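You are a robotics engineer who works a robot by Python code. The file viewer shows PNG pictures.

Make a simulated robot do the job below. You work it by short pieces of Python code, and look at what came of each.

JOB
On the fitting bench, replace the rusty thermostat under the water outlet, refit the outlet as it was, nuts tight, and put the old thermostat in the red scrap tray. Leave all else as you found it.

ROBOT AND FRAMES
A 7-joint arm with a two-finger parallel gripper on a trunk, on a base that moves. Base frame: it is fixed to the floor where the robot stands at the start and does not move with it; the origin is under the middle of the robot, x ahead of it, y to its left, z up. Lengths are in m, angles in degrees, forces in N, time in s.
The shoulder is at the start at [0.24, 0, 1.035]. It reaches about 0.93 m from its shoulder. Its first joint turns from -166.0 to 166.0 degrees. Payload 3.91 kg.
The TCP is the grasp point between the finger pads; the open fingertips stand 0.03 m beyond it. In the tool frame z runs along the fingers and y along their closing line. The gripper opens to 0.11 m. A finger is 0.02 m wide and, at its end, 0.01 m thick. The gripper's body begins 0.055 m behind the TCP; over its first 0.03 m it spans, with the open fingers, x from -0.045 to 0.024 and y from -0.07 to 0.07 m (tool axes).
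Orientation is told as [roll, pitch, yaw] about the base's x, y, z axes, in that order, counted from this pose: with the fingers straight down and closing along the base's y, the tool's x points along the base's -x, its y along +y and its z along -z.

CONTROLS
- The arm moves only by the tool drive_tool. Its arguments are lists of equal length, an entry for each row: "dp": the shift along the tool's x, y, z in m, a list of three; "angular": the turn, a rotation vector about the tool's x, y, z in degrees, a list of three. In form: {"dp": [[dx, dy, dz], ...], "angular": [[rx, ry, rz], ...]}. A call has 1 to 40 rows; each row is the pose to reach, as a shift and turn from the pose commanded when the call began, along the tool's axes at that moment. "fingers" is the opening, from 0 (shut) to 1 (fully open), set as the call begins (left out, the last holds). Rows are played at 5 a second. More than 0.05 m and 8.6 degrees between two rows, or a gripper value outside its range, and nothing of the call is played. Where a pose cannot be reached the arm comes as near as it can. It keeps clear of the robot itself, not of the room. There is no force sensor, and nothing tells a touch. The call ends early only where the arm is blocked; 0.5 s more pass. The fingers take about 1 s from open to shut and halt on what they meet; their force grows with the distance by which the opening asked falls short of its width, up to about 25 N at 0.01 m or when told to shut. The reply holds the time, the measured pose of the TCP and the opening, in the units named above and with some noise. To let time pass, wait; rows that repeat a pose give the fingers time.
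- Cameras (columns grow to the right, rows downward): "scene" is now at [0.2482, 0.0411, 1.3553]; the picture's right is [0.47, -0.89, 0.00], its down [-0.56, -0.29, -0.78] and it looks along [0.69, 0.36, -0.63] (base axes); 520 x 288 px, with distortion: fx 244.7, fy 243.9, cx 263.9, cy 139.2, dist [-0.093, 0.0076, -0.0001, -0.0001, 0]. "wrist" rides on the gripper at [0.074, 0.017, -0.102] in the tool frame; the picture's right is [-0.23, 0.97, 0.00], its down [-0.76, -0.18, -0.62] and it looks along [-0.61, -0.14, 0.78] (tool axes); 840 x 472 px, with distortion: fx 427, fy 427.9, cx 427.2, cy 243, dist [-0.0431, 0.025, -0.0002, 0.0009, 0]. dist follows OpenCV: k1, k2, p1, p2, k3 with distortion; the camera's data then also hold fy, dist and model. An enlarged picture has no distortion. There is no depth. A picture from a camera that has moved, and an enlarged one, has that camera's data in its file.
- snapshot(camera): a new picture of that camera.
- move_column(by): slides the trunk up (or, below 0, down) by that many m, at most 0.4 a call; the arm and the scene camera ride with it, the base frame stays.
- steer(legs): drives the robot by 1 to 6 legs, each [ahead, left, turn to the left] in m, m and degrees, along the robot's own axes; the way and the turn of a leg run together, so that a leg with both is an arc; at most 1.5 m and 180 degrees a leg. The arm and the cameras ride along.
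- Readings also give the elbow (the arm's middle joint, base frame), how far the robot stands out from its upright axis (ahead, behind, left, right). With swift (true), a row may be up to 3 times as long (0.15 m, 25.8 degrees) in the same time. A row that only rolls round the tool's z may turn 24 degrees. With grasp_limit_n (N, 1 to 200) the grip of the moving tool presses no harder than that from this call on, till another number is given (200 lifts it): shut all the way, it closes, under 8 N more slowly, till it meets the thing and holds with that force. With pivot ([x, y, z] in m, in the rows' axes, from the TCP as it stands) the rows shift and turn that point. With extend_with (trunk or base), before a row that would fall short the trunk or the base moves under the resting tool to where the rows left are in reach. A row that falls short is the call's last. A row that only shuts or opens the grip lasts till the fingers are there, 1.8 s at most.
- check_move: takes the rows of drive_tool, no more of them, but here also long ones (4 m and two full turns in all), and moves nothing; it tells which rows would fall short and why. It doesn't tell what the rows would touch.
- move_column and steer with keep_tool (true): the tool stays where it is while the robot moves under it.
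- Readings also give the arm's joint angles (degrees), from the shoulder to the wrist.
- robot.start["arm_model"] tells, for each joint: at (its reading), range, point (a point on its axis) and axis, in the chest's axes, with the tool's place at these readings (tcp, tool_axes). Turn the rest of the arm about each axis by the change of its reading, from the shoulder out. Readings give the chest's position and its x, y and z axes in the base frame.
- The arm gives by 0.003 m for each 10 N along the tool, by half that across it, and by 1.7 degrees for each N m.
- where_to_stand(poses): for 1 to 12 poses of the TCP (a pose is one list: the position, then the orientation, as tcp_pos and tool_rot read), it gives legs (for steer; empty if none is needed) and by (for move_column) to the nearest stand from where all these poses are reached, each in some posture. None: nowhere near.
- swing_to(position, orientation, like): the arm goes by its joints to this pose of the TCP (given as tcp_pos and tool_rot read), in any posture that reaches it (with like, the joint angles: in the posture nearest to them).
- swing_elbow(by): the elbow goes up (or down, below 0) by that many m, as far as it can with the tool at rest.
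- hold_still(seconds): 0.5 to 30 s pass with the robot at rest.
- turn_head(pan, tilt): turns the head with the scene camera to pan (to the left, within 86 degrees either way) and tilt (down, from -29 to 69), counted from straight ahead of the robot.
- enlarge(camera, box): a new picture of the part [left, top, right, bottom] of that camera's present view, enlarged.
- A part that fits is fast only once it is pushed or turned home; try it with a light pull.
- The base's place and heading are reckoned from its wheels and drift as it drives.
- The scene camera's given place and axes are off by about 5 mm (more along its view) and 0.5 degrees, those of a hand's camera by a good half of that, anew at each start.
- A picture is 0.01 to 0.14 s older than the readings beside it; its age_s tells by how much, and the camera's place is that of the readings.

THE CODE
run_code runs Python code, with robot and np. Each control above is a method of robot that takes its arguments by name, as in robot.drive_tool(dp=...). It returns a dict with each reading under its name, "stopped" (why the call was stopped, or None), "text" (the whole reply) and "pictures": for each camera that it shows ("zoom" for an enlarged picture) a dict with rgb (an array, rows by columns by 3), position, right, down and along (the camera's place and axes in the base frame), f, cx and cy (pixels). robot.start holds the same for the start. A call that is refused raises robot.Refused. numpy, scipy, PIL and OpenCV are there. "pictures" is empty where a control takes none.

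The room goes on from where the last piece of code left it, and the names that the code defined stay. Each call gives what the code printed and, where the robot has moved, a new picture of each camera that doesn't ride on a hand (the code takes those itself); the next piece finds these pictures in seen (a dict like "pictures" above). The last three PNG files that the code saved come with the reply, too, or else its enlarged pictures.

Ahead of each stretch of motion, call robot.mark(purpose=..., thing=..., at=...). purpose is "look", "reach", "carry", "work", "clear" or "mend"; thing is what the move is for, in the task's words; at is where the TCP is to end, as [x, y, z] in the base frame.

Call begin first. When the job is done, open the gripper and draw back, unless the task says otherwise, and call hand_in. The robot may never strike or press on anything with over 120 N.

Request:
begin()

```text
The code runs in /workdir/runs/start0.
clock: 0.0
tcp_pos: [0.429, 0.3093, 1.0676]
tool_rot: [0.1, 0.0, 0.0]
grip_width: 0.1099
joint angles: [6.0, 109.1, -62.0, 117.6, -59.3, 103.9, -59.7]
elbow: [0.5786, -0.0059, 1.1705]
trunk travel left (down, up): [-0.55, 0.132]
robot x, y, heading: [0.0007, -0.0006, 0.2]
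stands out: [0.652, 0.34, 0.379, 0.34]
chest position: [0.1405, 0.0011, 1.0351]
chest axes: [[1.0, 0.0, 0.0], [0.0, 1.0, 0.0], [0.0, 0.0, 1.0]]
head pan, tilt: [27.7, 39.1]
at 0 s; pictures: scene
```

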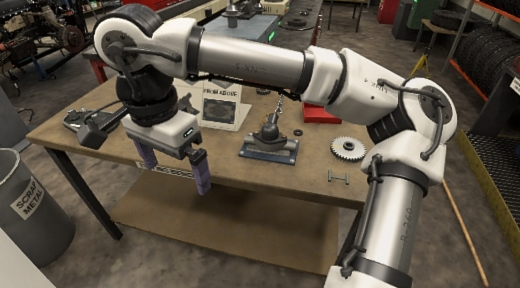

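```python
from PIL import Image
print(robot.start.keys())
for k,v in robot.start.items():
    if k!='pictures': print(k,v)
def save(p,name,scale=1):
    im=Image.fromarray(p['rgb'].astype(np.uint8))
    if scale!=1: im=im.resize((im.width*scale,im.height*scale),Image.LANCZOS)
    im.save(name)
r=robot.snapshot(camera='scene'); print({k:(v if k!='rgb' else v.shape) for k,v in r['pictures']['scene'].items()})
save(r['pictures']['scene'],'s.png',3)
r=robot.enlarge(camera='scene',box=[190,70,390,200]); print({k:(v if k!='rgb' else v.shape) for k,v in r['pictures']['zoom'].items()})
save(r['pictures']['zoom'],'z.png')
r=robot.snapshot(camera='wrist'); save(r['pictures']['wrist'],'w.png');print({k:(v if k!='rgb' else v.shape) for k,v in r['pictures']['wrist'].items()})
```

```text
dict_keys(['stopped', 'text', 'clock', 'tcp_pos', 'tool_rot', 'grip_width', 'joint angles', 'elbow', 'trunk travel left (down, up)', 'robot x, y, heading', 'stands out', 'chest position', 'chest axes', 'head pan, tilt', 'pictures', 'arm_model'])
stopped None
text clock: 0.0
tcp_pos: [0.429, 0.3093, 1.0676]
tool_rot: [0.1, 0.0, 0.0]
grip_width: 0.1099
joint angles: [6.0, 109.1, -62.0, 117.6, -59.3, 103.9, -59.7]
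elbow: [0.5786, -0.0059, 1.1705]
trunk travel left (down, up): [-0.55, 0.132]
robot x, y, heading: [0.0007, -0.0006, 0.2]
stands out: [0.652, 0.34, 0.379, 0.34]
chest position: [0.1405, 0.0011, 1.0351]
chest axes: [[1.0, 0.0, 0.0], [0.0, 1.0, 0.0], [0.0, 0.0, 1.0]]
head pan, tilt: [27.7, 39.1]
clock 0.0
tcp_pos [0.429, 0.3093, 1.0676]
tool_rot [0.1, 0.0, 0.0]
grip_width 0.1099
joint angles [6.0, 109.1, -62.0, 117.6, -59.3, 103.9, -59.7]
elbow [0.5786, -0.0059, 1.1705]
trunk travel left (down, up) [-0.55, 0.132]
robot x, y, heading [0.0007, -0.0006, 0.2]
stands out [0.652, 0.34, 0.379, 0.34]
chest position [0.1405, 0.0011, 1.0351]
chest axes [[1.0, 0.0, 0.0], [0.0, 1.0, 0.0], [0.0, 0.0, 1.0]]
head pan, tilt [27.7, 39.1]
arm_model {'at': [5.99, 109.13, -62.02, 117.6, -59.29, 103.94, -59.73], 'range': [[-164.0, 164.0], [-66.0, 124.0], [-147.0, 147.0], [2.0, 147.0], [-164.0, 164.0], [-115.0, 115.0], [-172.0, 172.0]], 'point': [[0.1, 0.0, 0.1], [0.1, 0.0, 0.0], [0.2015, -0.0106, 0.0354], [0.4361, -0.0039, 0.1336], [0.4082, 0.1042, 0.1788], [0.2884, 0.3094, 0.2379], [0.2884, 0.3094, 0.1679]], 'axis': [[0.0, 0.0, -1.0], [-0.1043, -0.9945, 0.0], [0.9396, -0.0986, 0.3276], [-0.3367, -0.4365, 0.8343], [-0.4893, 0.8382, 0.241], [-0.8636, -0.5041, -0.0001], [0.0, 0.0002, -1.0]], 'slides': [False, False, False, False, False, False, False], 'tcp': [0.2884, 0.3094, 0.0329], 'tool_axes': [[-1.0, -0.0001, 0.0], [-0.0001, 1.0, 0.0002], [0.0, 0.0002, -1.0]]}
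{'position': array([0.2482, 0.0411, 1.3553]), 'right': array([ 0.4652, -0.8852,  0.    ]), 'down': array([-0.5588, -0.2937, -0.7755]), 'along': array([ 0.6865,  0.3608, -0.6313]), 'f': 244.7, 'cx': 263.9, 'cy': 139.2, 'fy': 243.9, 'dist': array([-0.093 ,  0.0076, -0.0001, -0.0001,  0.    ]), 'model': 'radial', 'age_s': 0.037, 'rgb': (288, 520, 3)}
{'position': array([0.2482, 0.0411, 1.3553]), 'right': array([ 0.4652, -0.8852,  0.    ]), 'down': array([-0.5588, -0.2937, -0.7755]), 'along': array([ 0.6865,  0.3608, -0.6313]), 'f': 524.0, 'cx': 200.6, 'cy': 153.7, 'age_s': 0.037, 'rgb': (289, 520, 3)}
{'position': array([0.3553, 0.3268, 1.1697]), 'right': array([0.2275, 0.9738, 0.0013]), 'down': array([ 0.7615, -0.1787,  0.623 ]), 'along': array([ 0.607 , -0.1407, -0.7822]), 'f': 427.0, 'cx': 427.2, 'cy': 243.0, 'fy': 427.9, 'dist': array([-0.0431,  0.025 , -0.0002,  0.0009,  0.    ]), 'model': 'radial', 'age_s': 0.041, 'rgb': (472, 840, 3)}
at 0 s; pictures: s.png, z.png, w.png
```

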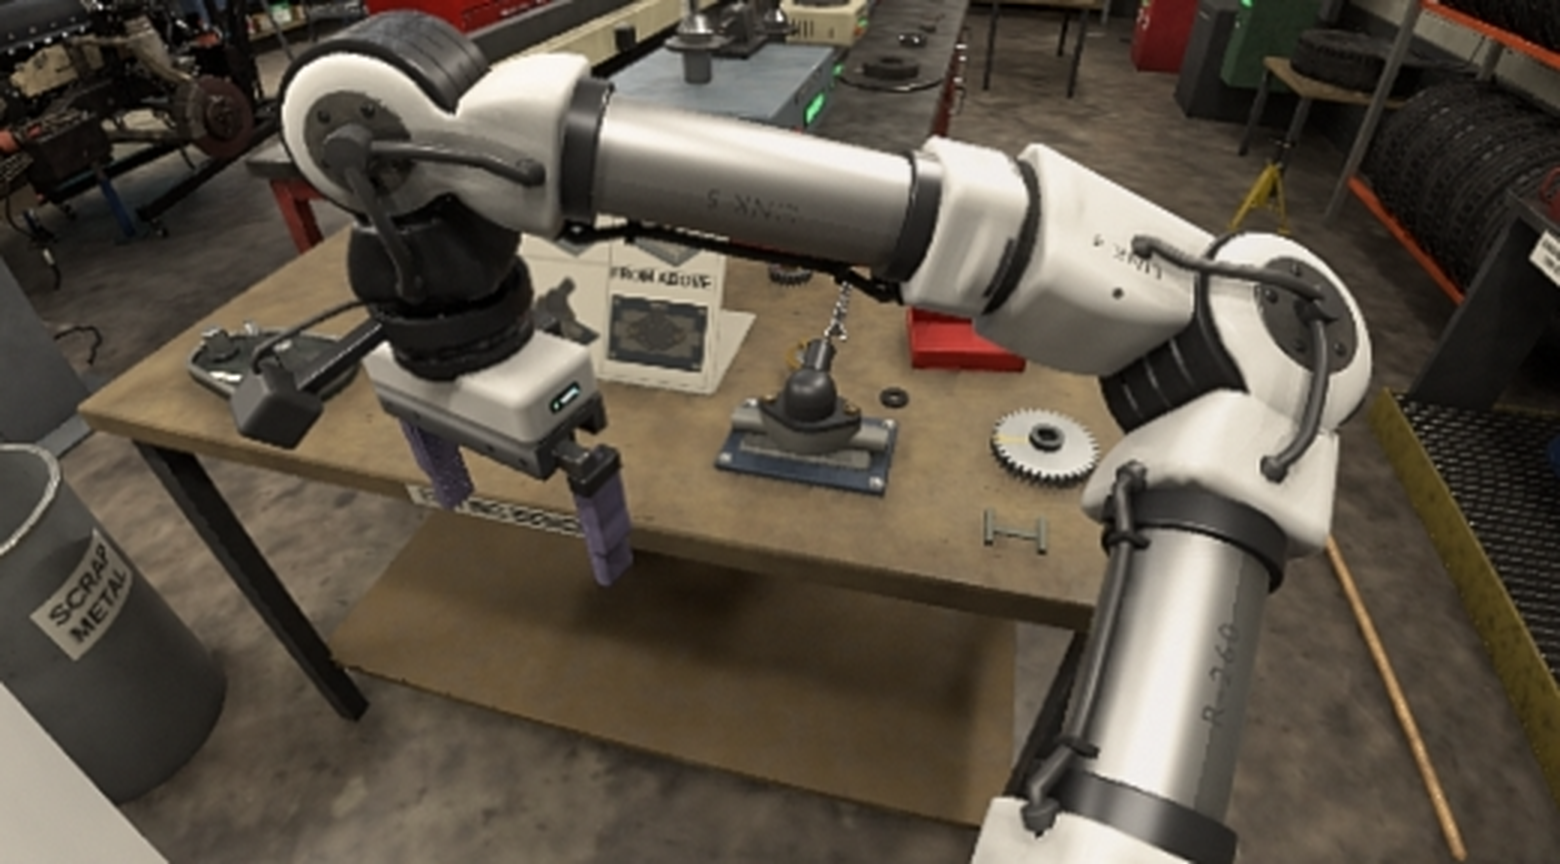

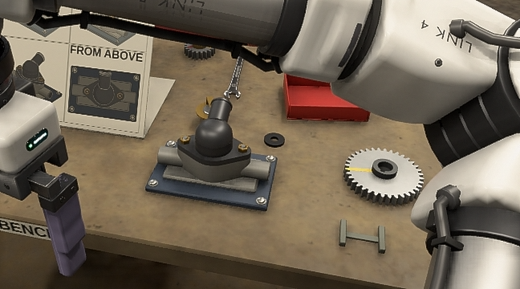

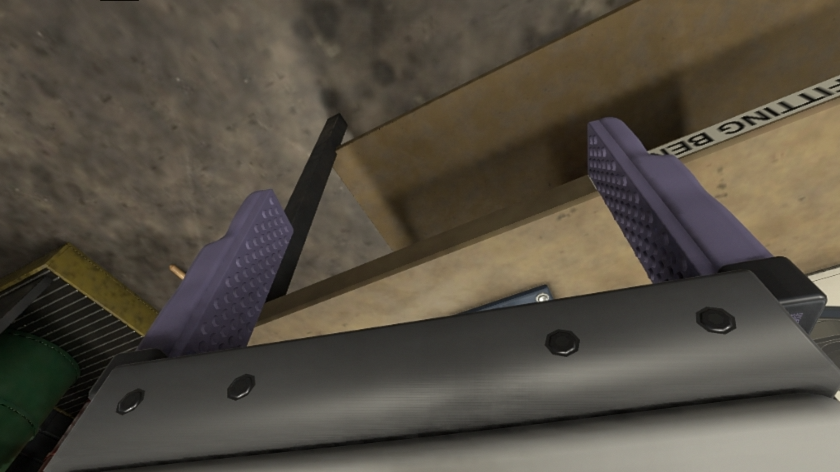

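```python
def zoom(box,name,cam='scene',scale=2):
    r=robot.enlarge(camera=cam,box=box); p=r['pictures']['zoom']; save(p,name,scale); return p
z1=zoom([228,105,315,168],'z1.png')
z2=zoom([165,70,255,135],'z2.png')
z3=zoom([240,75,350,140],'z3.png')
```

```text
at 0 s; pictures: z1.png, z2.png, z3.png
```

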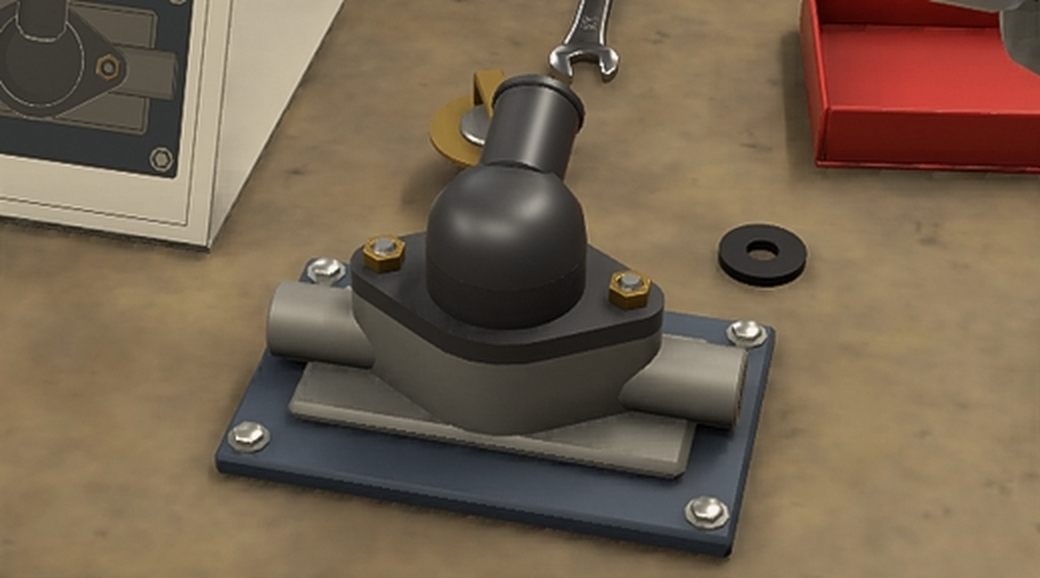

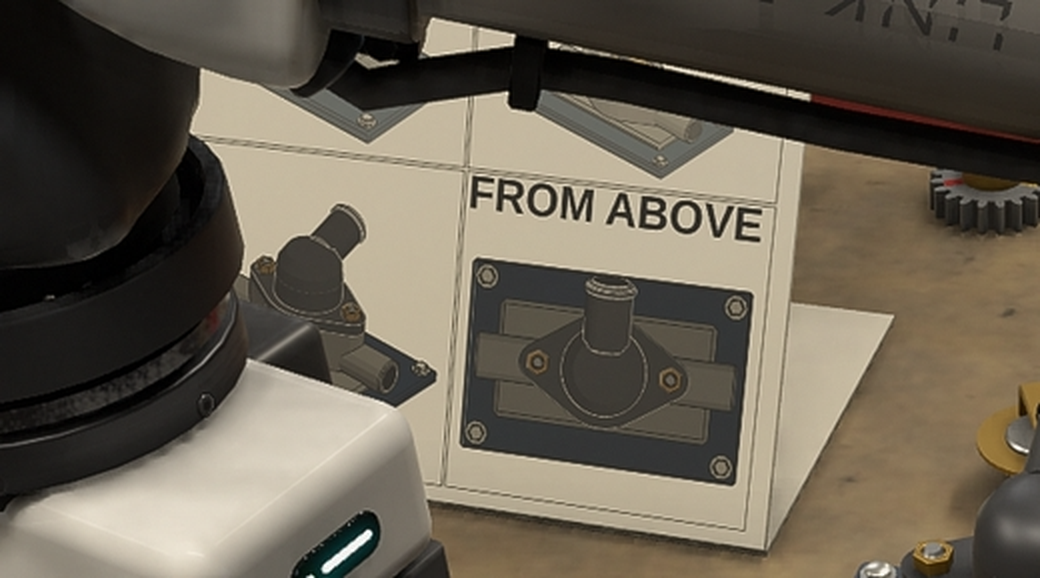

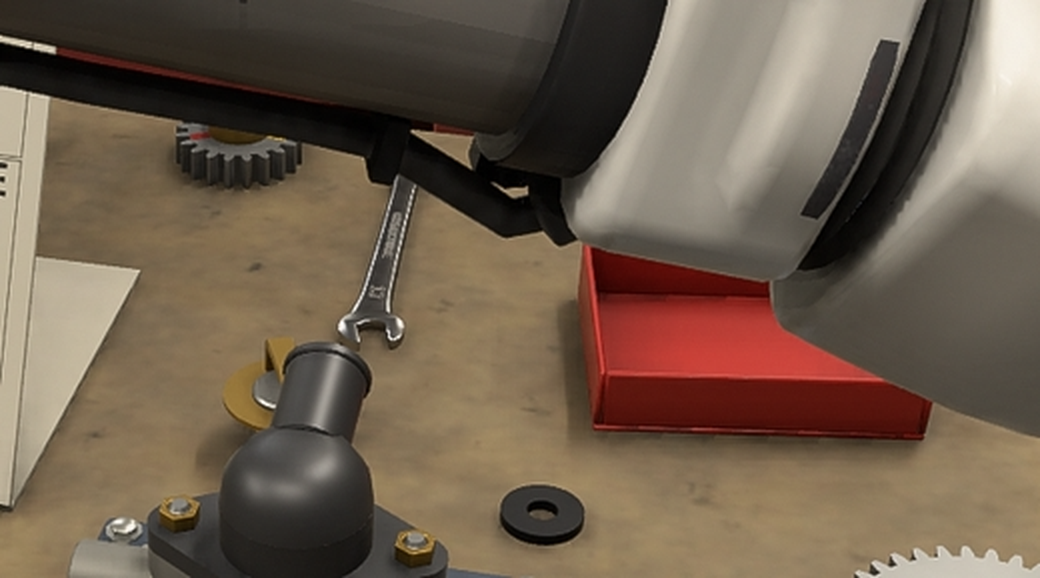

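```python
import cv2
from scipy.spatial.transform import Rotation as Rot
def ray(p,u,v):
    fy=p.get('fy',p['f'])
    if 'dist' in p and p['dist'] is not None:
        K=np.array([[p['f'],0,p['cx']],[0,fy,p['cy']],[0,0,1.]])
        x,y=cv2.undistortPointsIter(np.array([[[u,v]]],float),K,np.array(p['dist'],float),None,None,(3,100,1e-9))[0,0]
    else:
        x,y=(u-p['cx'])/p['f'],(v-p['cy'])/fy
    d=np.array(p['right'])*x+np.array(p['down'])*y+np.array(p['along'])
    return np.array(p['position']),d/np.linalg.norm(d)
def rs(p,u,v,s=2): return ray(p,(u+.5)/s-.5,(v+.5)/s-.5)
def onz(r,z):
    o,d=r; return o+d*(z-o[2])/d[2]
def tri(*rays):
    A=np.zeros((3,3));b=np.zeros(3)
    for o,d in rays:
        M=np.eye(3)-np.outer(d,d);A+=M;b+=M@o
    x=np.linalg.solve(A,b)
    return x,[round(float(np.linalg.norm(np.cross(x-o,d))),4) for o,d in rays]
def proj(p,X):
    X=np.atleast_2d(X)-p['position']
    c=np.stack([X@p['right'],X@p['down'],X@p['along']],1)
    fy=p.get('fy',p['f'])
    K=np.array([[p['f'],0,p['cx']],[0,fy,p['cy']],[0,0,1.]])
    return cv2.projectPoints(c,np.zeros(3),np.zeros(3),K,np.array(p.get('dist',np.zeros(5)),float))[0][:,0]
np.set_printoptions(precision=4,suppress=True)
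w0=r['pictures']['wrist']
wz=zoom([470,260,610,340],'wz.png','wrist')
s0=robot.snapshot(camera='scene')['pictures']['scene']
x,e=tri(ray(w0,542.5,297.5),rs(z1,248,435)); print(x,e)
for n,(u,v) in dict(fl=(248,435),fr=(706,510),bl=(325,268),br=(746,331)).items(): print(n,onz(rs(z1,u,v),x[2]))
```

```text
[0.7309 0.3759 0.8253] [0.0, 0.0]
fl [0.731  0.3759 0.8253]
fr [0.7713 0.2176 0.8253]
bl [0.8268 0.4003 0.8253]
br [0.867  0.2414 0.8253]
at 0 s; pictures: wz.png
```

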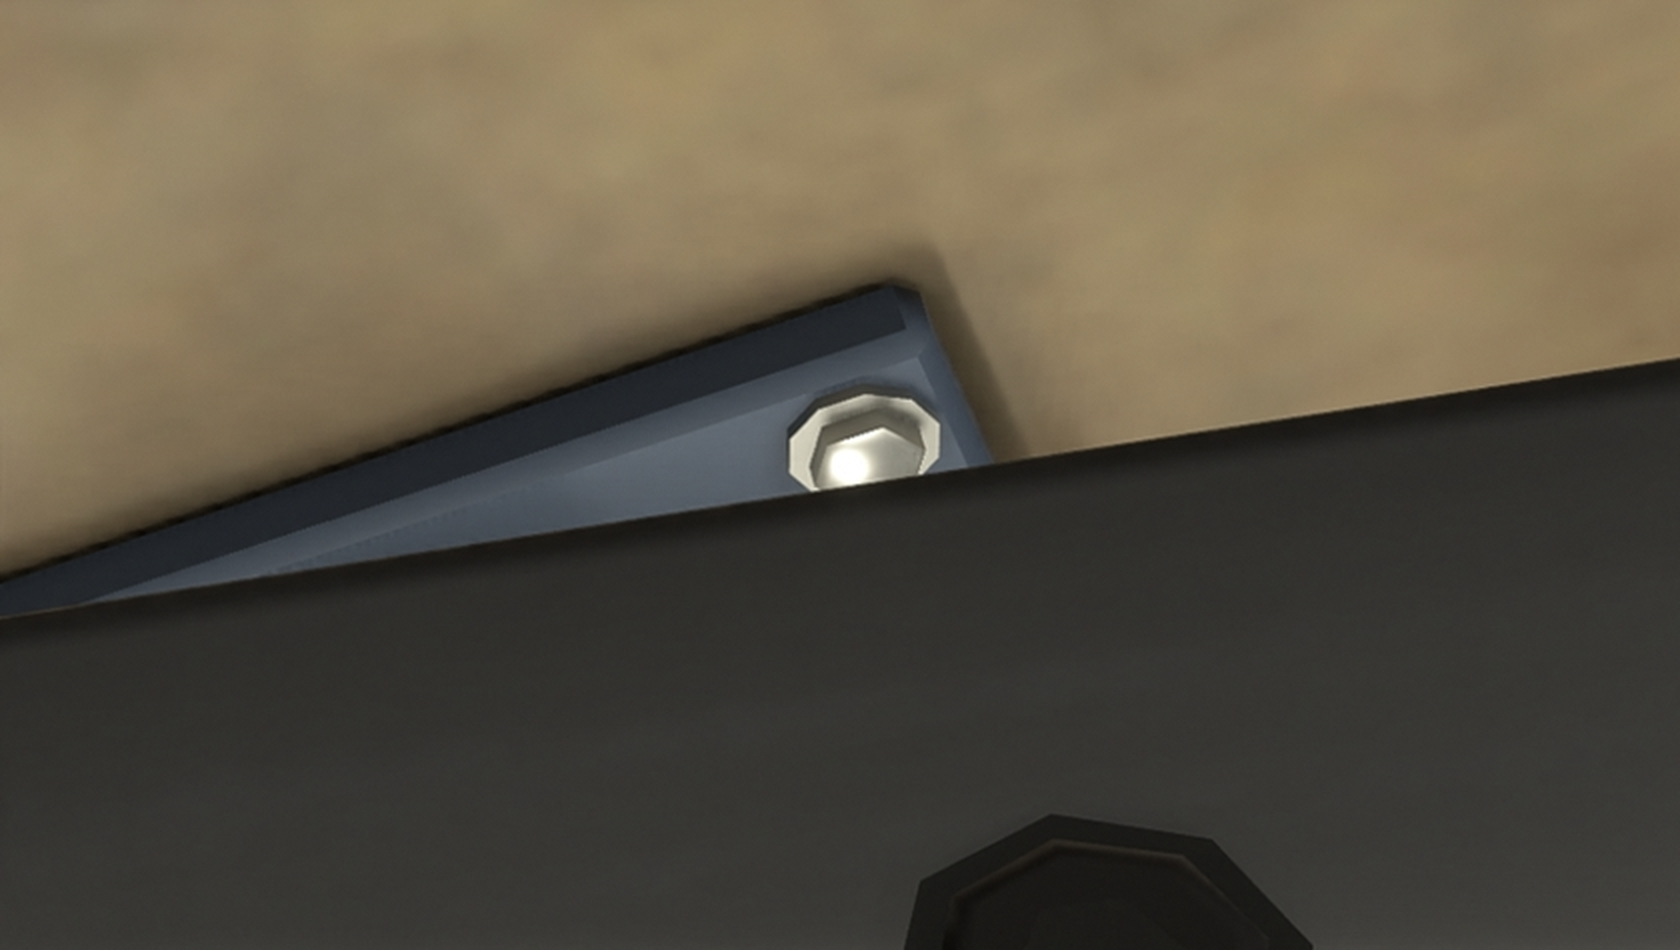

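```python
for z in (0.86,0.87,0.88,0.89):
    a=onz(rs(z1,384,246),z);b=onz(rs(z1,630,281),z);print(z,a,b,(a+b)/2,np.linalg.norm(a-b))
ZB=0.812
print('therm',onz(rs(z3,275,392),0.835))
print('spanner',onz(rs(z3,372,332),ZB),onz(rs(z3,406,180),ZB))
print('washer',onz(rs(z3,542,515),ZB))
print('tray',onz(rs(z3,594,430),ZB),onz(rs(z3,922,438),ZB),onz(rs(z3,600,295),ZB))
print('card',onz(rs(z2,768,552),ZB),onz(rs(z2,893,316),ZB))
for n,(u,v) in dict(c=(80,408),e=(1090,605),e2=(640,527),back=(350,228),gear=(1045,440),H=(1015,530)).items(): print(n,onz(rs(s0,u,v,3),ZB))
za=zoom([20,70,150,170],'za.png'); zb=zoom([130,140,230,190],'zb.png')
```

```text
0.86 [0.8104 0.3642 0.86  ] [0.8334 0.2758 0.86  ] [0.8219 0.32   0.86  ] 0.09138328845576306
0.87 [0.799  0.3577 0.87  ] [0.8216 0.271  0.87  ] [0.8103 0.3144 0.87  ] 0.08953827960343584
0.88 [0.7877 0.3512 0.88  ] [0.8098 0.2663 0.88  ] [0.7987 0.3087 0.88  ] 0.0876932707511089
0.89 [0.7763 0.3446 0.89  ] [0.798  0.2616 0.89  ] [0.7871 0.3031 0.89  ] 0.08584826189878168
therm [0.9287 0.3833 0.835 ]
spanner [1.0242 0.3808 0.812 ] [1.1647 0.4268 0.812 ]
washer [0.9299 0.2584 0.812 ]
tray [0.9978 0.2608 0.812 ] [1.0589 0.1316 0.812 ] [1.1048 0.2976 0.812 ]
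card [0.8313 0.4566 0.812 ] [1.0214 0.5051 0.812 ]
c [0.4196 1.1973 0.812 ]
e [ 0.7265 -0.0125  0.812 ]
e2 [0.6162 0.4065 0.812 ]
back [0.9532 1.3302 0.812 ]
gear [0.9388 0.078  0.812 ]
H [0.7859 0.0734 0.812 ]
at 0 s; pictures: za.png, zb.png
```

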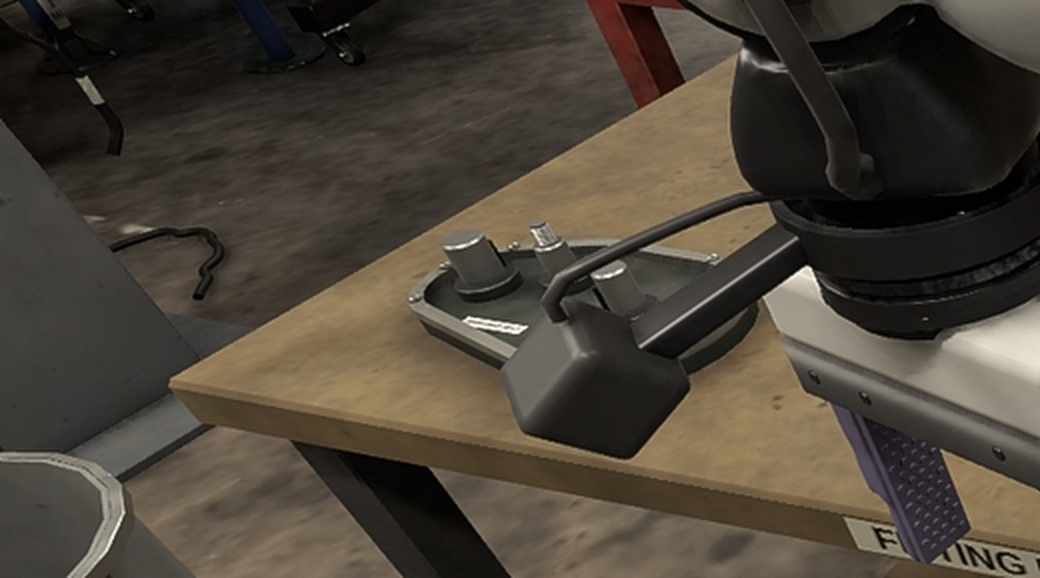

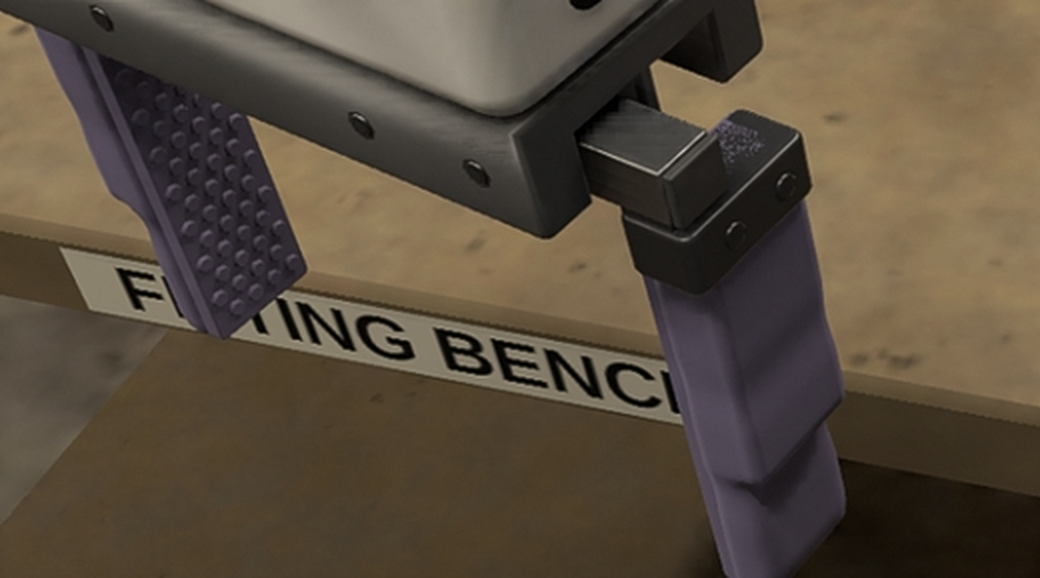

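```python
robot.mark(purpose='reach',thing='water outlet on the fitting bench',at=[0.546,0.488,1.068])
r=robot.steer(legs=[[0.215,0.057,14.0]]); print(r['text'])
robot.mark(purpose='look',thing='water outlet',at=list(r['tcp_pos']))
r=robot.turn_head(pan=12,tilt=47); print(r['text'])
s1=robot.snapshot(camera='scene')['pictures']['scene']; save(s1,'s.png',3)
w1=robot.snapshot(camera='wrist')['pictures']['wrist']; save(w1,'w.png')
```

```text
clock: 1.9
tcp_pos: [0.5472, 0.4885, 1.0677]
tool_rot: [0.0, 0.0, 14.1]
grip_width: 0.1099
joint angles: [6.0, 109.1, -62.0, 117.6, -59.3, 103.9, -59.7]
elbow: [0.7676, 0.2224, 1.168]
trunk travel left (down, up): [-0.55, 0.132]
robot x, y, heading: [0.2074, 0.0827, 14.0]
stands out: [0.652, 0.34, 0.379, 0.34]
chest position: [0.3433, 0.1177, 1.0351]
chest axes: [[0.9694, 0.2453, -0.0003], [-0.2453, 0.9694, -0.0001], [0.0003, 0.0002, 1.0]]
head pan, tilt: [27.7, 39.1]
clock: 3.1
tcp_pos: [0.5474, 0.4887, 1.0679]
tool_rot: [0.0, 0.0, 14.1]
grip_width: 0.1099
joint angles: [6.0, 109.1, -62.0, 117.6, -59.3, 103.9, -59.7]
elbow: [0.767, 0.2203, 1.1703]
trunk travel left (down, up): [-0.55, 0.132]
robot x, y, heading: [0.2079, 0.083, 14.0]
stands out: [0.652, 0.34, 0.379, 0.34]
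chest position: [0.3437, 0.1179, 1.0352]
chest axes: [[0.9694, 0.2456, 0.0], [-0.2456, 0.9694, 0.0], [0.0, 0.0, 1.0]]
head pan, tilt: [12.2, 47.0]
at 3 s; pictures: scene, s.png, w.png
```

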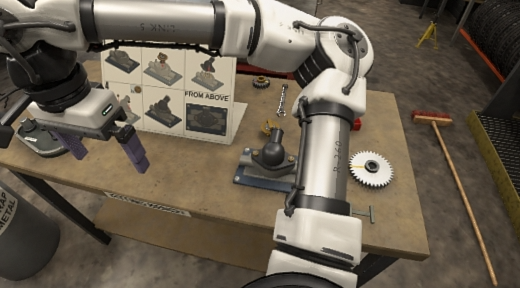

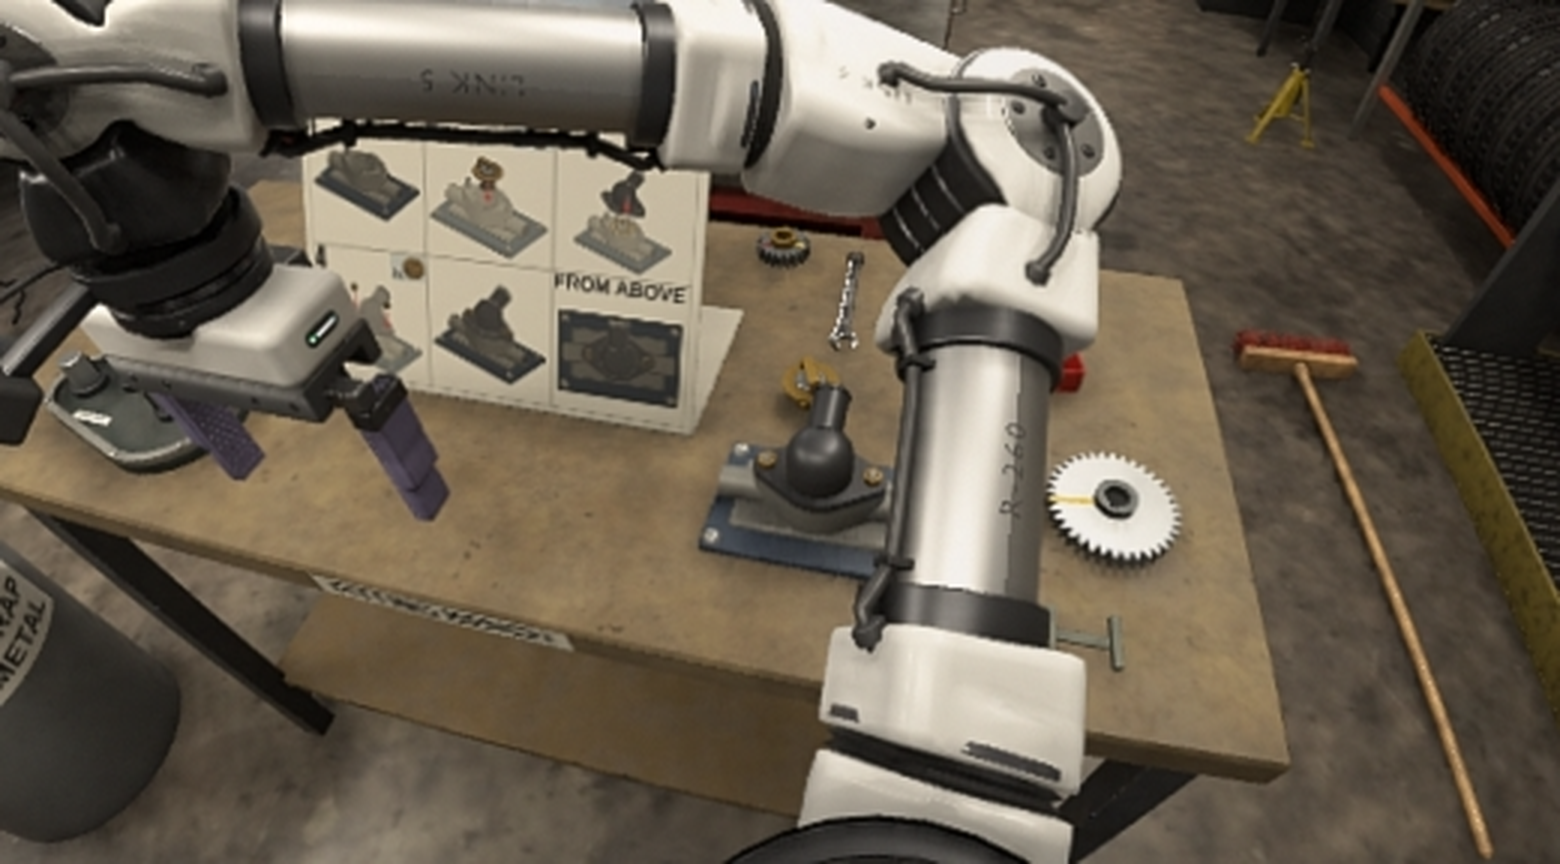

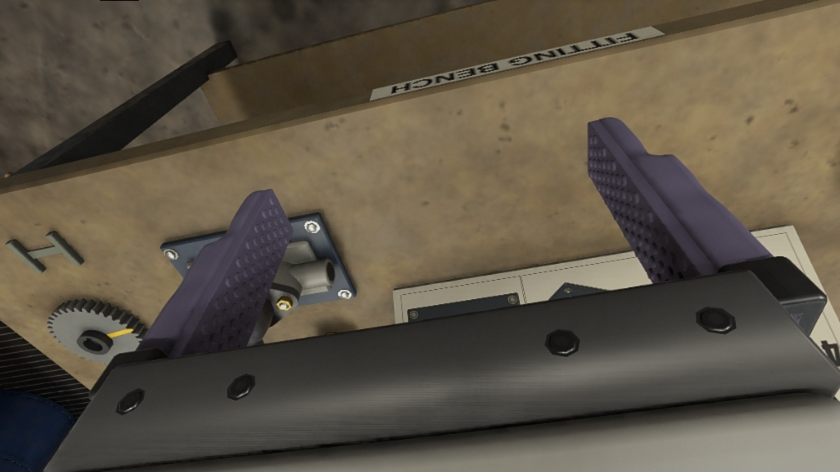

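```python
zc1=zoom([98,40,190,95],'zc1.png'); zc2=zoom([150,42,240,97],'zc2.png'); zc3=zoom([98,78,190,135],'zc3.png')
```

```text
at 3 s; pictures: zc1.png, zc2.png, zc3.png
```

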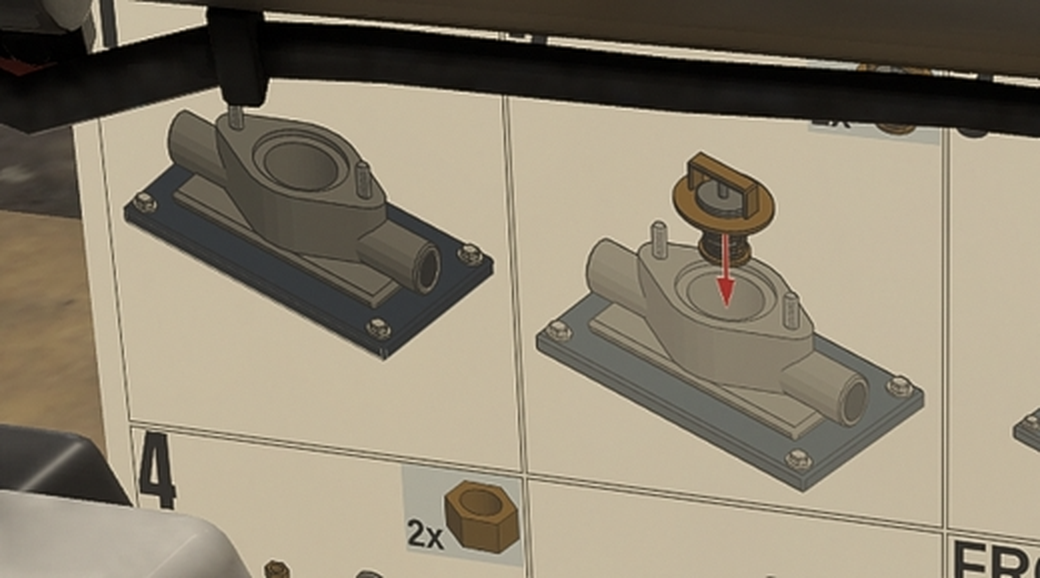

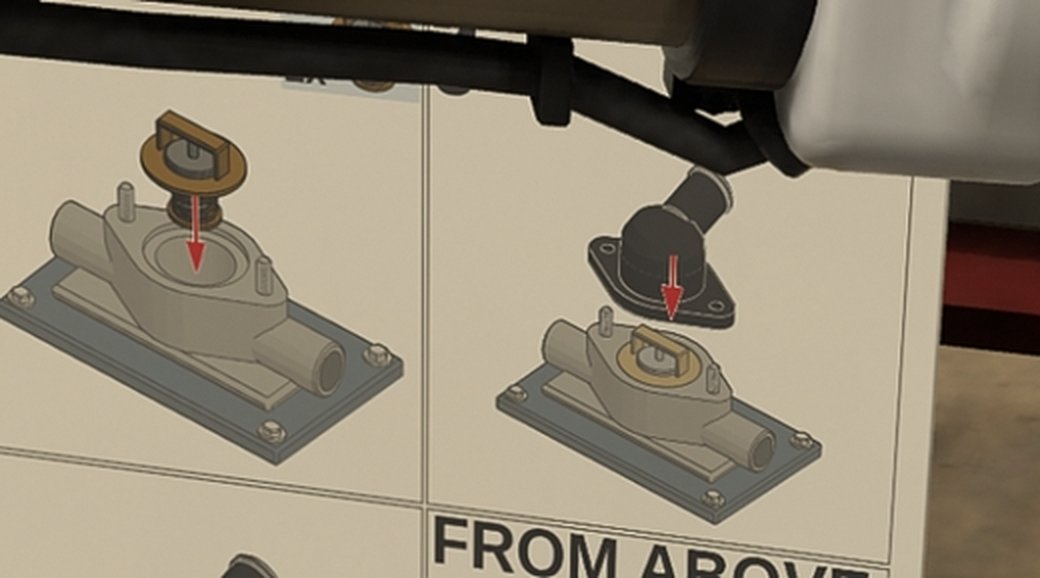

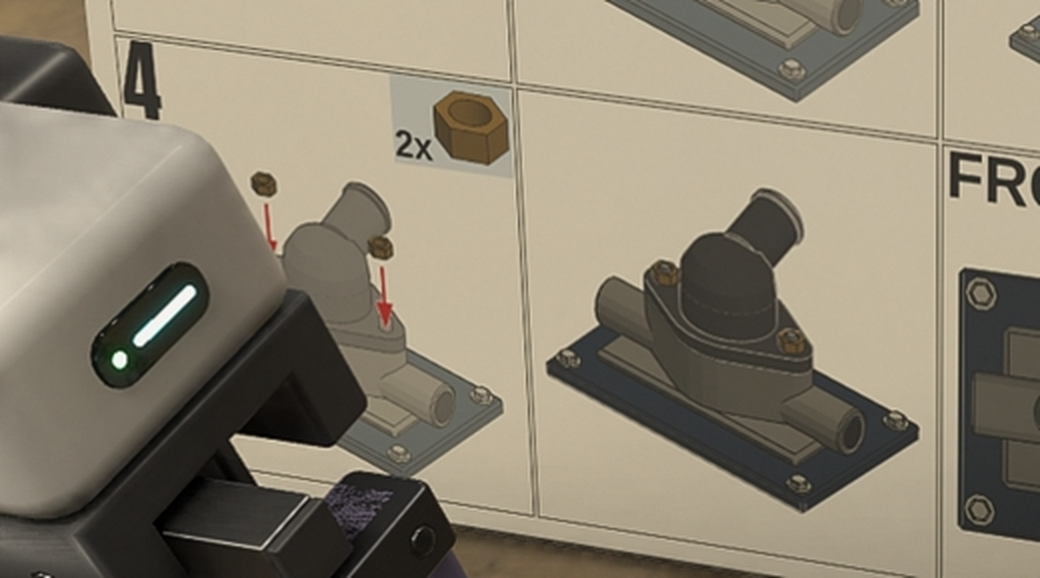

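```python
z4=zoom([228,135,315,184],'z4.png'); z5=zoom([230,95,317,144],'z5.png'); wz2=zoom([230,205,370,335],'wz2.png','wrist',1)
```

```text
at 3 s; pictures: z4.png, z5.png, wz2.png
```

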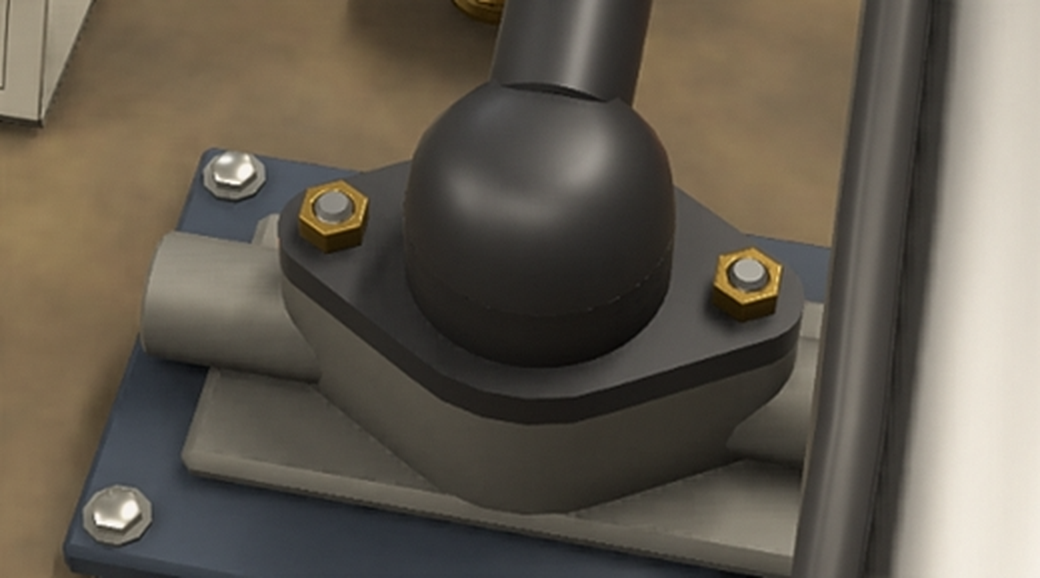

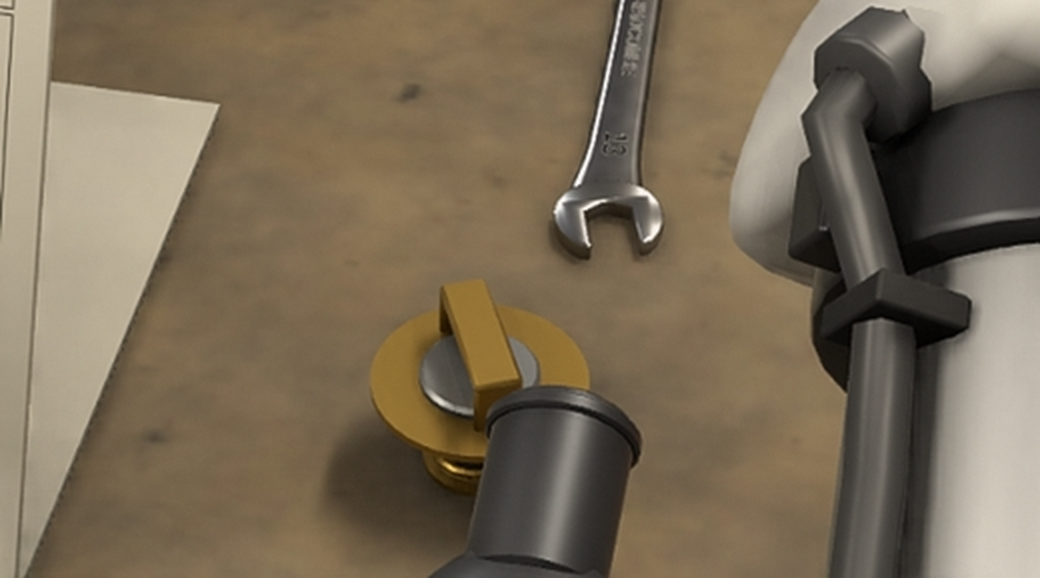

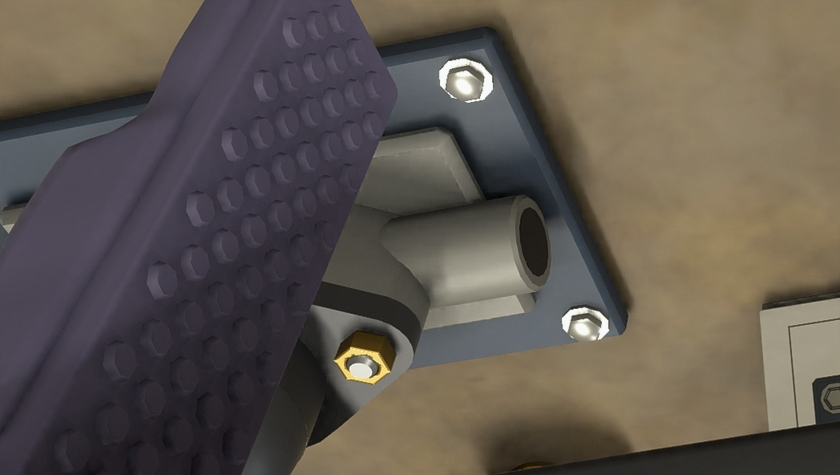

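```python
print('studL',tri(rs(z4,333,205),ray(wz2,361,371)), tri(rs(z4,333,205),ray(wz2,361,371),rs(z1,384,244)))
print('studR',tri(rs(z4,748,271),rs(z1,630,279)))
print('fl',tri(rs(z4,116,508),ray(wz2,466,84)),tri(rs(z4,116,508),rs(z1,248,433)))
print('bl',tri(rs(z4,234,169),ray(wz2,585,328)),tri(rs(z4,234,169),rs(z1,325,267)))
sL=tri(rs(z4,333,205),ray(wz2,361,371))[0]
sR=onz(rs(z4,748,271),sL[2]); print(sL,sR,np.linalg.norm(sL-sR),np.degrees(np.arctan2(*(sL-sR)[1::-1])))
zt=sL[2]-0.002
for pts in ([(340,181),(368,199),(361,226),(327,235),(299,217),(305,191)],[(752,248),(783,266),(779,294),(745,304),(714,286),(718,258)]):
    P=np.array([onz(rs(z4,u,v),zt) for u,v in pts]);c=P.mean(0)
    print(c,np.linalg.norm(P-c,axis=1),np.degrees(np.arctan2(*(P-c)[:,1::-1].T)))
print('therm bridge',tri(rs(z5,462,284),rs(z1,489,71)))
print('therm left',onz(rs(z5,370,382),0.84),onz(rs(z5,590,382),0.84))
```

```text
studL (array([0.7834, 0.3514, 0.8828]), [0.0006, 0.0006]) (array([0.7847, 0.3509, 0.8822]), [0.0014, 0.0003, 0.0014])
studR (array([0.8037, 0.265 , 0.8854]), [0.001, 0.001])
fl (array([0.7277, 0.3765, 0.8273]), [0.0004, 0.0004]) (array([0.7253, 0.3734, 0.8319]), [0.0011, 0.0011])
bl (array([0.8219, 0.3998, 0.8284]), [0.0002, 0.0002]) (array([0.82  , 0.3973, 0.8316]), [0.0011, 0.0011])
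[0.7834 0.3514 0.8828] [0.805  0.2664 0.8828] 0.08774917964117371 104.2586088989515
[0.7835 0.3515 0.8808] [0.0076 0.0077 0.0077 0.0074 0.0076 0.0077] [  16.9212  -44.7389 -103.2313 -162.5866  135.2315   78.8271]
[0.8054 0.2663 0.8808] [0.0075 0.0078 0.0076 0.0074 0.0078 0.0076] [  16.4484  -44.101  -102.3751 -163.4703  136.3441   78.0071]
therm bridge (array([0.9289, 0.3834, 0.8621]), [0.0018, 0.0018])
therm left [0.9065 0.4    0.84  ] [0.9312 0.3502 0.84  ]
at 3 s; pictures: none, as the robot has not moved
```

```python
import time; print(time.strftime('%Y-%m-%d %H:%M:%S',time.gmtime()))
R0=np.diag([-1.,1,-1])
def rotm(rpy): return Rot.from_euler('xyz',rpy,degrees=True).as_matrix()@R0
def rpy(R): return Rot.from_matrix(R@R0.T).as_euler('xyz',degrees=True)
r=robot.snapshot(camera='wrist'); print(r['text']); w=r['pictures']['wrist']
Rt=rotm(r['tool_rot']);pt=np.array(r['tcp_pos'])
print(Rt.T@(w['position']-pt),Rt.T@w['right'],Rt.T@w['down'],Rt.T@w['along'])
fa=zoom([560,100,800,300],'fa.png','wrist',1); fb=zoom([120,170,340,370],'fb.png','wrist',1)
zf=zoom([95,115,165,180],'zf.png')
```

```text
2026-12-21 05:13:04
taken
Traceback (most recent call last):
  File "code9", line 7, in <module>
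    Rt=rotm(r['tool_rot']);pt=np.array(r['tcp_pos'])
            ~^^^^^^^^^^^^
KeyError: 'tool_rot'
at 3 s; pictures: none, as the robot has not moved
```

```python
print(r.keys())
Rt=rotm([0,0,14.1]);pt=np.array([0.5474,0.4887,1.0679])
print(Rt.T@(w['position']-pt),Rt.T@w['right'],Rt.T@w['down'],Rt.T@w['along'])
fa=zoom([560,100,800,300],'fa.png','wrist',1); fb=zoom([120,170,340,370],'fb.png','wrist',1)
zf=zoom([95,115,165,180],'zf.png')
```

```text
dict_keys(['stopped', 'text', 'taken', 'pictures'])
[ 0.0739  0.0178 -0.1029] [-0.2267  0.9739  0.0006] [-0.7617 -0.1769 -0.6234] [-0.6071 -0.1419  0.7818]
at 3 s; pictures: fa.png, fb.png, zf.png
```

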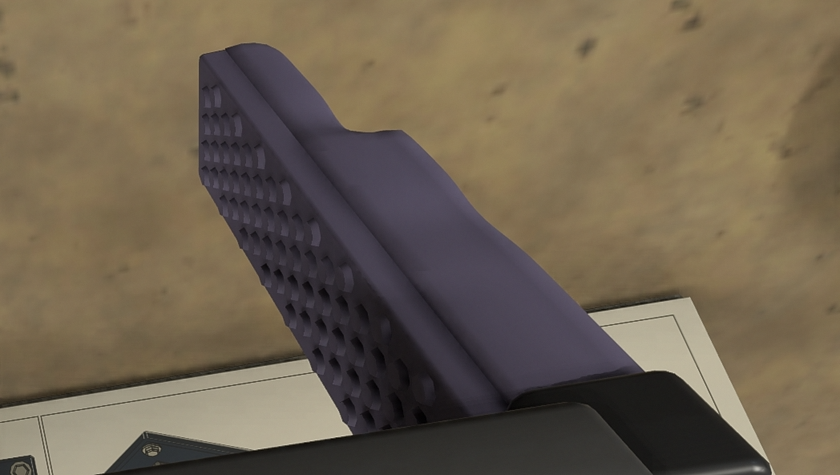

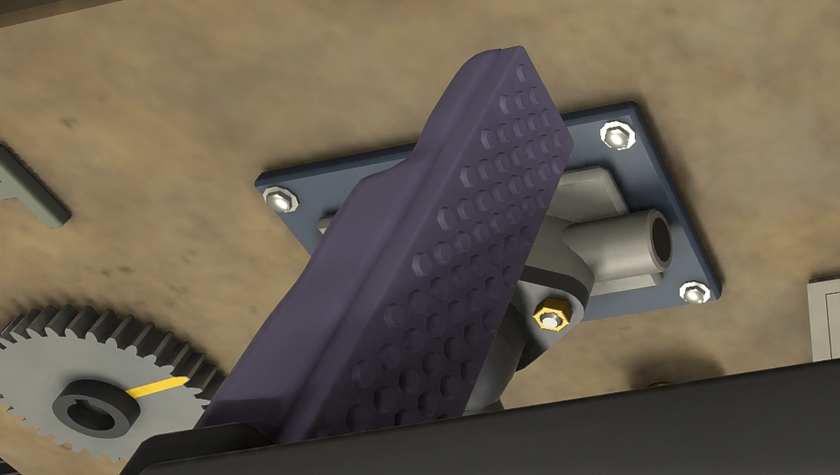

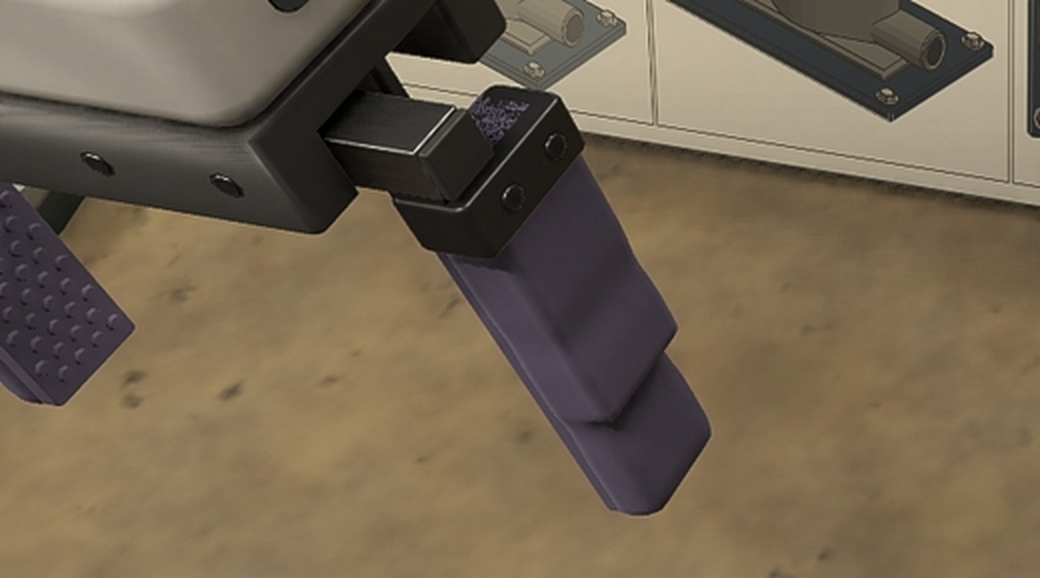

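```python
def tr(p,u,v):
    o,d=ray(p,u,v); return Rt.T@(o-pt),Rt.T@d
def onp(r,ax,val):
    o,d=r; return o+d*(val-o[ax])/d[ax]
print('+y finger pad corners',[onp(tr(fa,*uv),1,0.055) for uv in [(201,55),(200,176),(440,395),(355,432)]])
print('-y finger pad corners',[onp(tr(fb,*uv),1,-0.055) for uv in [(522,47),(574,143),(315,425),(465,412)]])
for uv in [(201,55),(228,47),(268,44),(303,70),(345,128),(402,131),(440,165),(480,213),(520,245),(643,371)]: print(uv,onp(tr(fa,*uv),0,0.01))
for uv in [(522,47),(490,50),(465,65),(410,158),(362,179),(325,235),(293,290),(200,425)]: print(uv,onp(tr(fb,*uv),0,0.01))
```

```text
+y finger pad corners [array([0.0103, 0.055 , 0.025 ]), array([-0.0086,  0.055 ,  0.0253]), array([ 0.0088,  0.055 , -0.0414]), array([-0.0081,  0.055 , -0.0286])]
-y finger pad corners [array([ 0.0085, -0.055 ,  0.0285]), array([-0.0105, -0.055 ,  0.0287]), array([ 0.0085, -0.055 , -0.042 ]), array([-0.0107, -0.055 , -0.0258])]
(201, 55) [0.01   0.0552 0.0257]
(228, 47) [0.01   0.0589 0.0263]
(268, 44) [0.01   0.0636 0.0248]
(303, 70) [0.01   0.0648 0.0158]
(345, 128) [0.01   0.0638 0.0004]
(402, 131) [ 0.01    0.0686 -0.0025]
(440, 165) [ 0.01    0.069  -0.0104]
(480, 213) [ 0.01    0.0684 -0.0197]
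(520, 245) [ 0.01    0.069  -0.0255]
(643, 371) [ 0.01    0.0689 -0.0434]
(522, 47) [ 0.01   -0.0534  0.0256]
(490, 50) [ 0.01   -0.059   0.0268]
(465, 65) [ 0.01   -0.062   0.0236]
(410, 158) [ 0.01   -0.0616  0.0008]
(362, 179) [ 0.01   -0.0674 -0.002 ]
(325, 235) [ 0.01   -0.0674 -0.0128]
(293, 290) [ 0.01   -0.0668 -0.0223]
(200, 425) [ 0.01   -0.0674 -0.041 ]
at 3 s; pictures: none, as the robot has not moved
```

```python
H=14.2
Rb=Rot.from_euler('z',H,degrees=True).as_matrix()
def B(x): return Rb.T@np.array(x)      # base -> bench axes (n,t,z)
def W(x): return Rb@np.array(x)
print('studs',B(sL),B(sR))
x,e=tri(rs(z1,541,75),rs(z5,568,387));print('spout top',B(x),e)
x,e=tri(rs(z1,530,162),rs(z4,556,85));print('spout root',B(x),e)
# card right edge
x,e=tri(rs(z2,768,552),rs(z4,41,126));print('card foot',B(x),e)
x,e=tri(rs(z2,467,172),rs(zc2,425,506));print('card mid',B(x),e)
x,e=tri(rs(z2,721,468),rs(zf,1100,200));
# dome seam front point & base front point
C=(sL+sR)/2
for nm,uv in dict(base=(530,366),seam=(530,316),flange_top=(520,399),flange_bot=(520,423)).items():
    o,d=rs(z4,*uv); ob,db=B(o),B(d)
    if nm in('base','seam'):
        print(nm,onp((ob,db),0,B(C)[0]-0.028))
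    else: print(nm,onz((ob,db),0.8745))
def cm(cur_p,cur_R,p,R):
    return robot.check_move(dp=[list(cur_R.T@(p-cur_p))],angular=[list(Rot.from_matrix(cur_R.T@R).as_rotvec(degrees=True))])
for s in (sL,sR):
  for y in (-120,-60,60,120):
    print(y,cm(pt,Rt,s+[0,0,0.03],rotm([0,0,H+y]))['text'])
```

```text
studs [0.8456 0.1485 0.8828] [0.8457 0.0608 0.8828]
spout top [0.8958 0.1029 0.9288] [0.0013, 0.0013]
spout root [0.8585 0.1009 0.9173] [0.0035, 0.0035]
card foot [0.9001 0.2337 0.8264] [0.0018, 0.0018]
card mid [0.97   0.3786 0.9464] [0.0019, 0.0019]
base [0.8177 0.1009 0.8757]
seam [0.8177 0.1013 0.8921]
flange_top [0.81   0.1015 0.8745]
flange_bot [0.8043 0.1004 0.8745]
-120 every row is in reach
-60 every row is in reach
60 every row is in reach
120 would fall short: row 1 (row 1: joint 6, 7 at its end (1 is at the shoulder); short by 0.085 m and 33.0 degrees; another posture of the arm reaches the last pose; with extend_with the robot looks for a place from which the rows are in reach)
-120 every row is in reach
-60 every row is in reach
60 every row is in reach
120 would fall short: row 1 (row 1: joint 6, 7 at its end (1 is at the shoulder); short by 0.114 m and 36.0 degrees; another posture of the arm reaches the last pose; with extend_with the robot looks for a place from which the rows are in reach)
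at 3 s; pictures: scene
```

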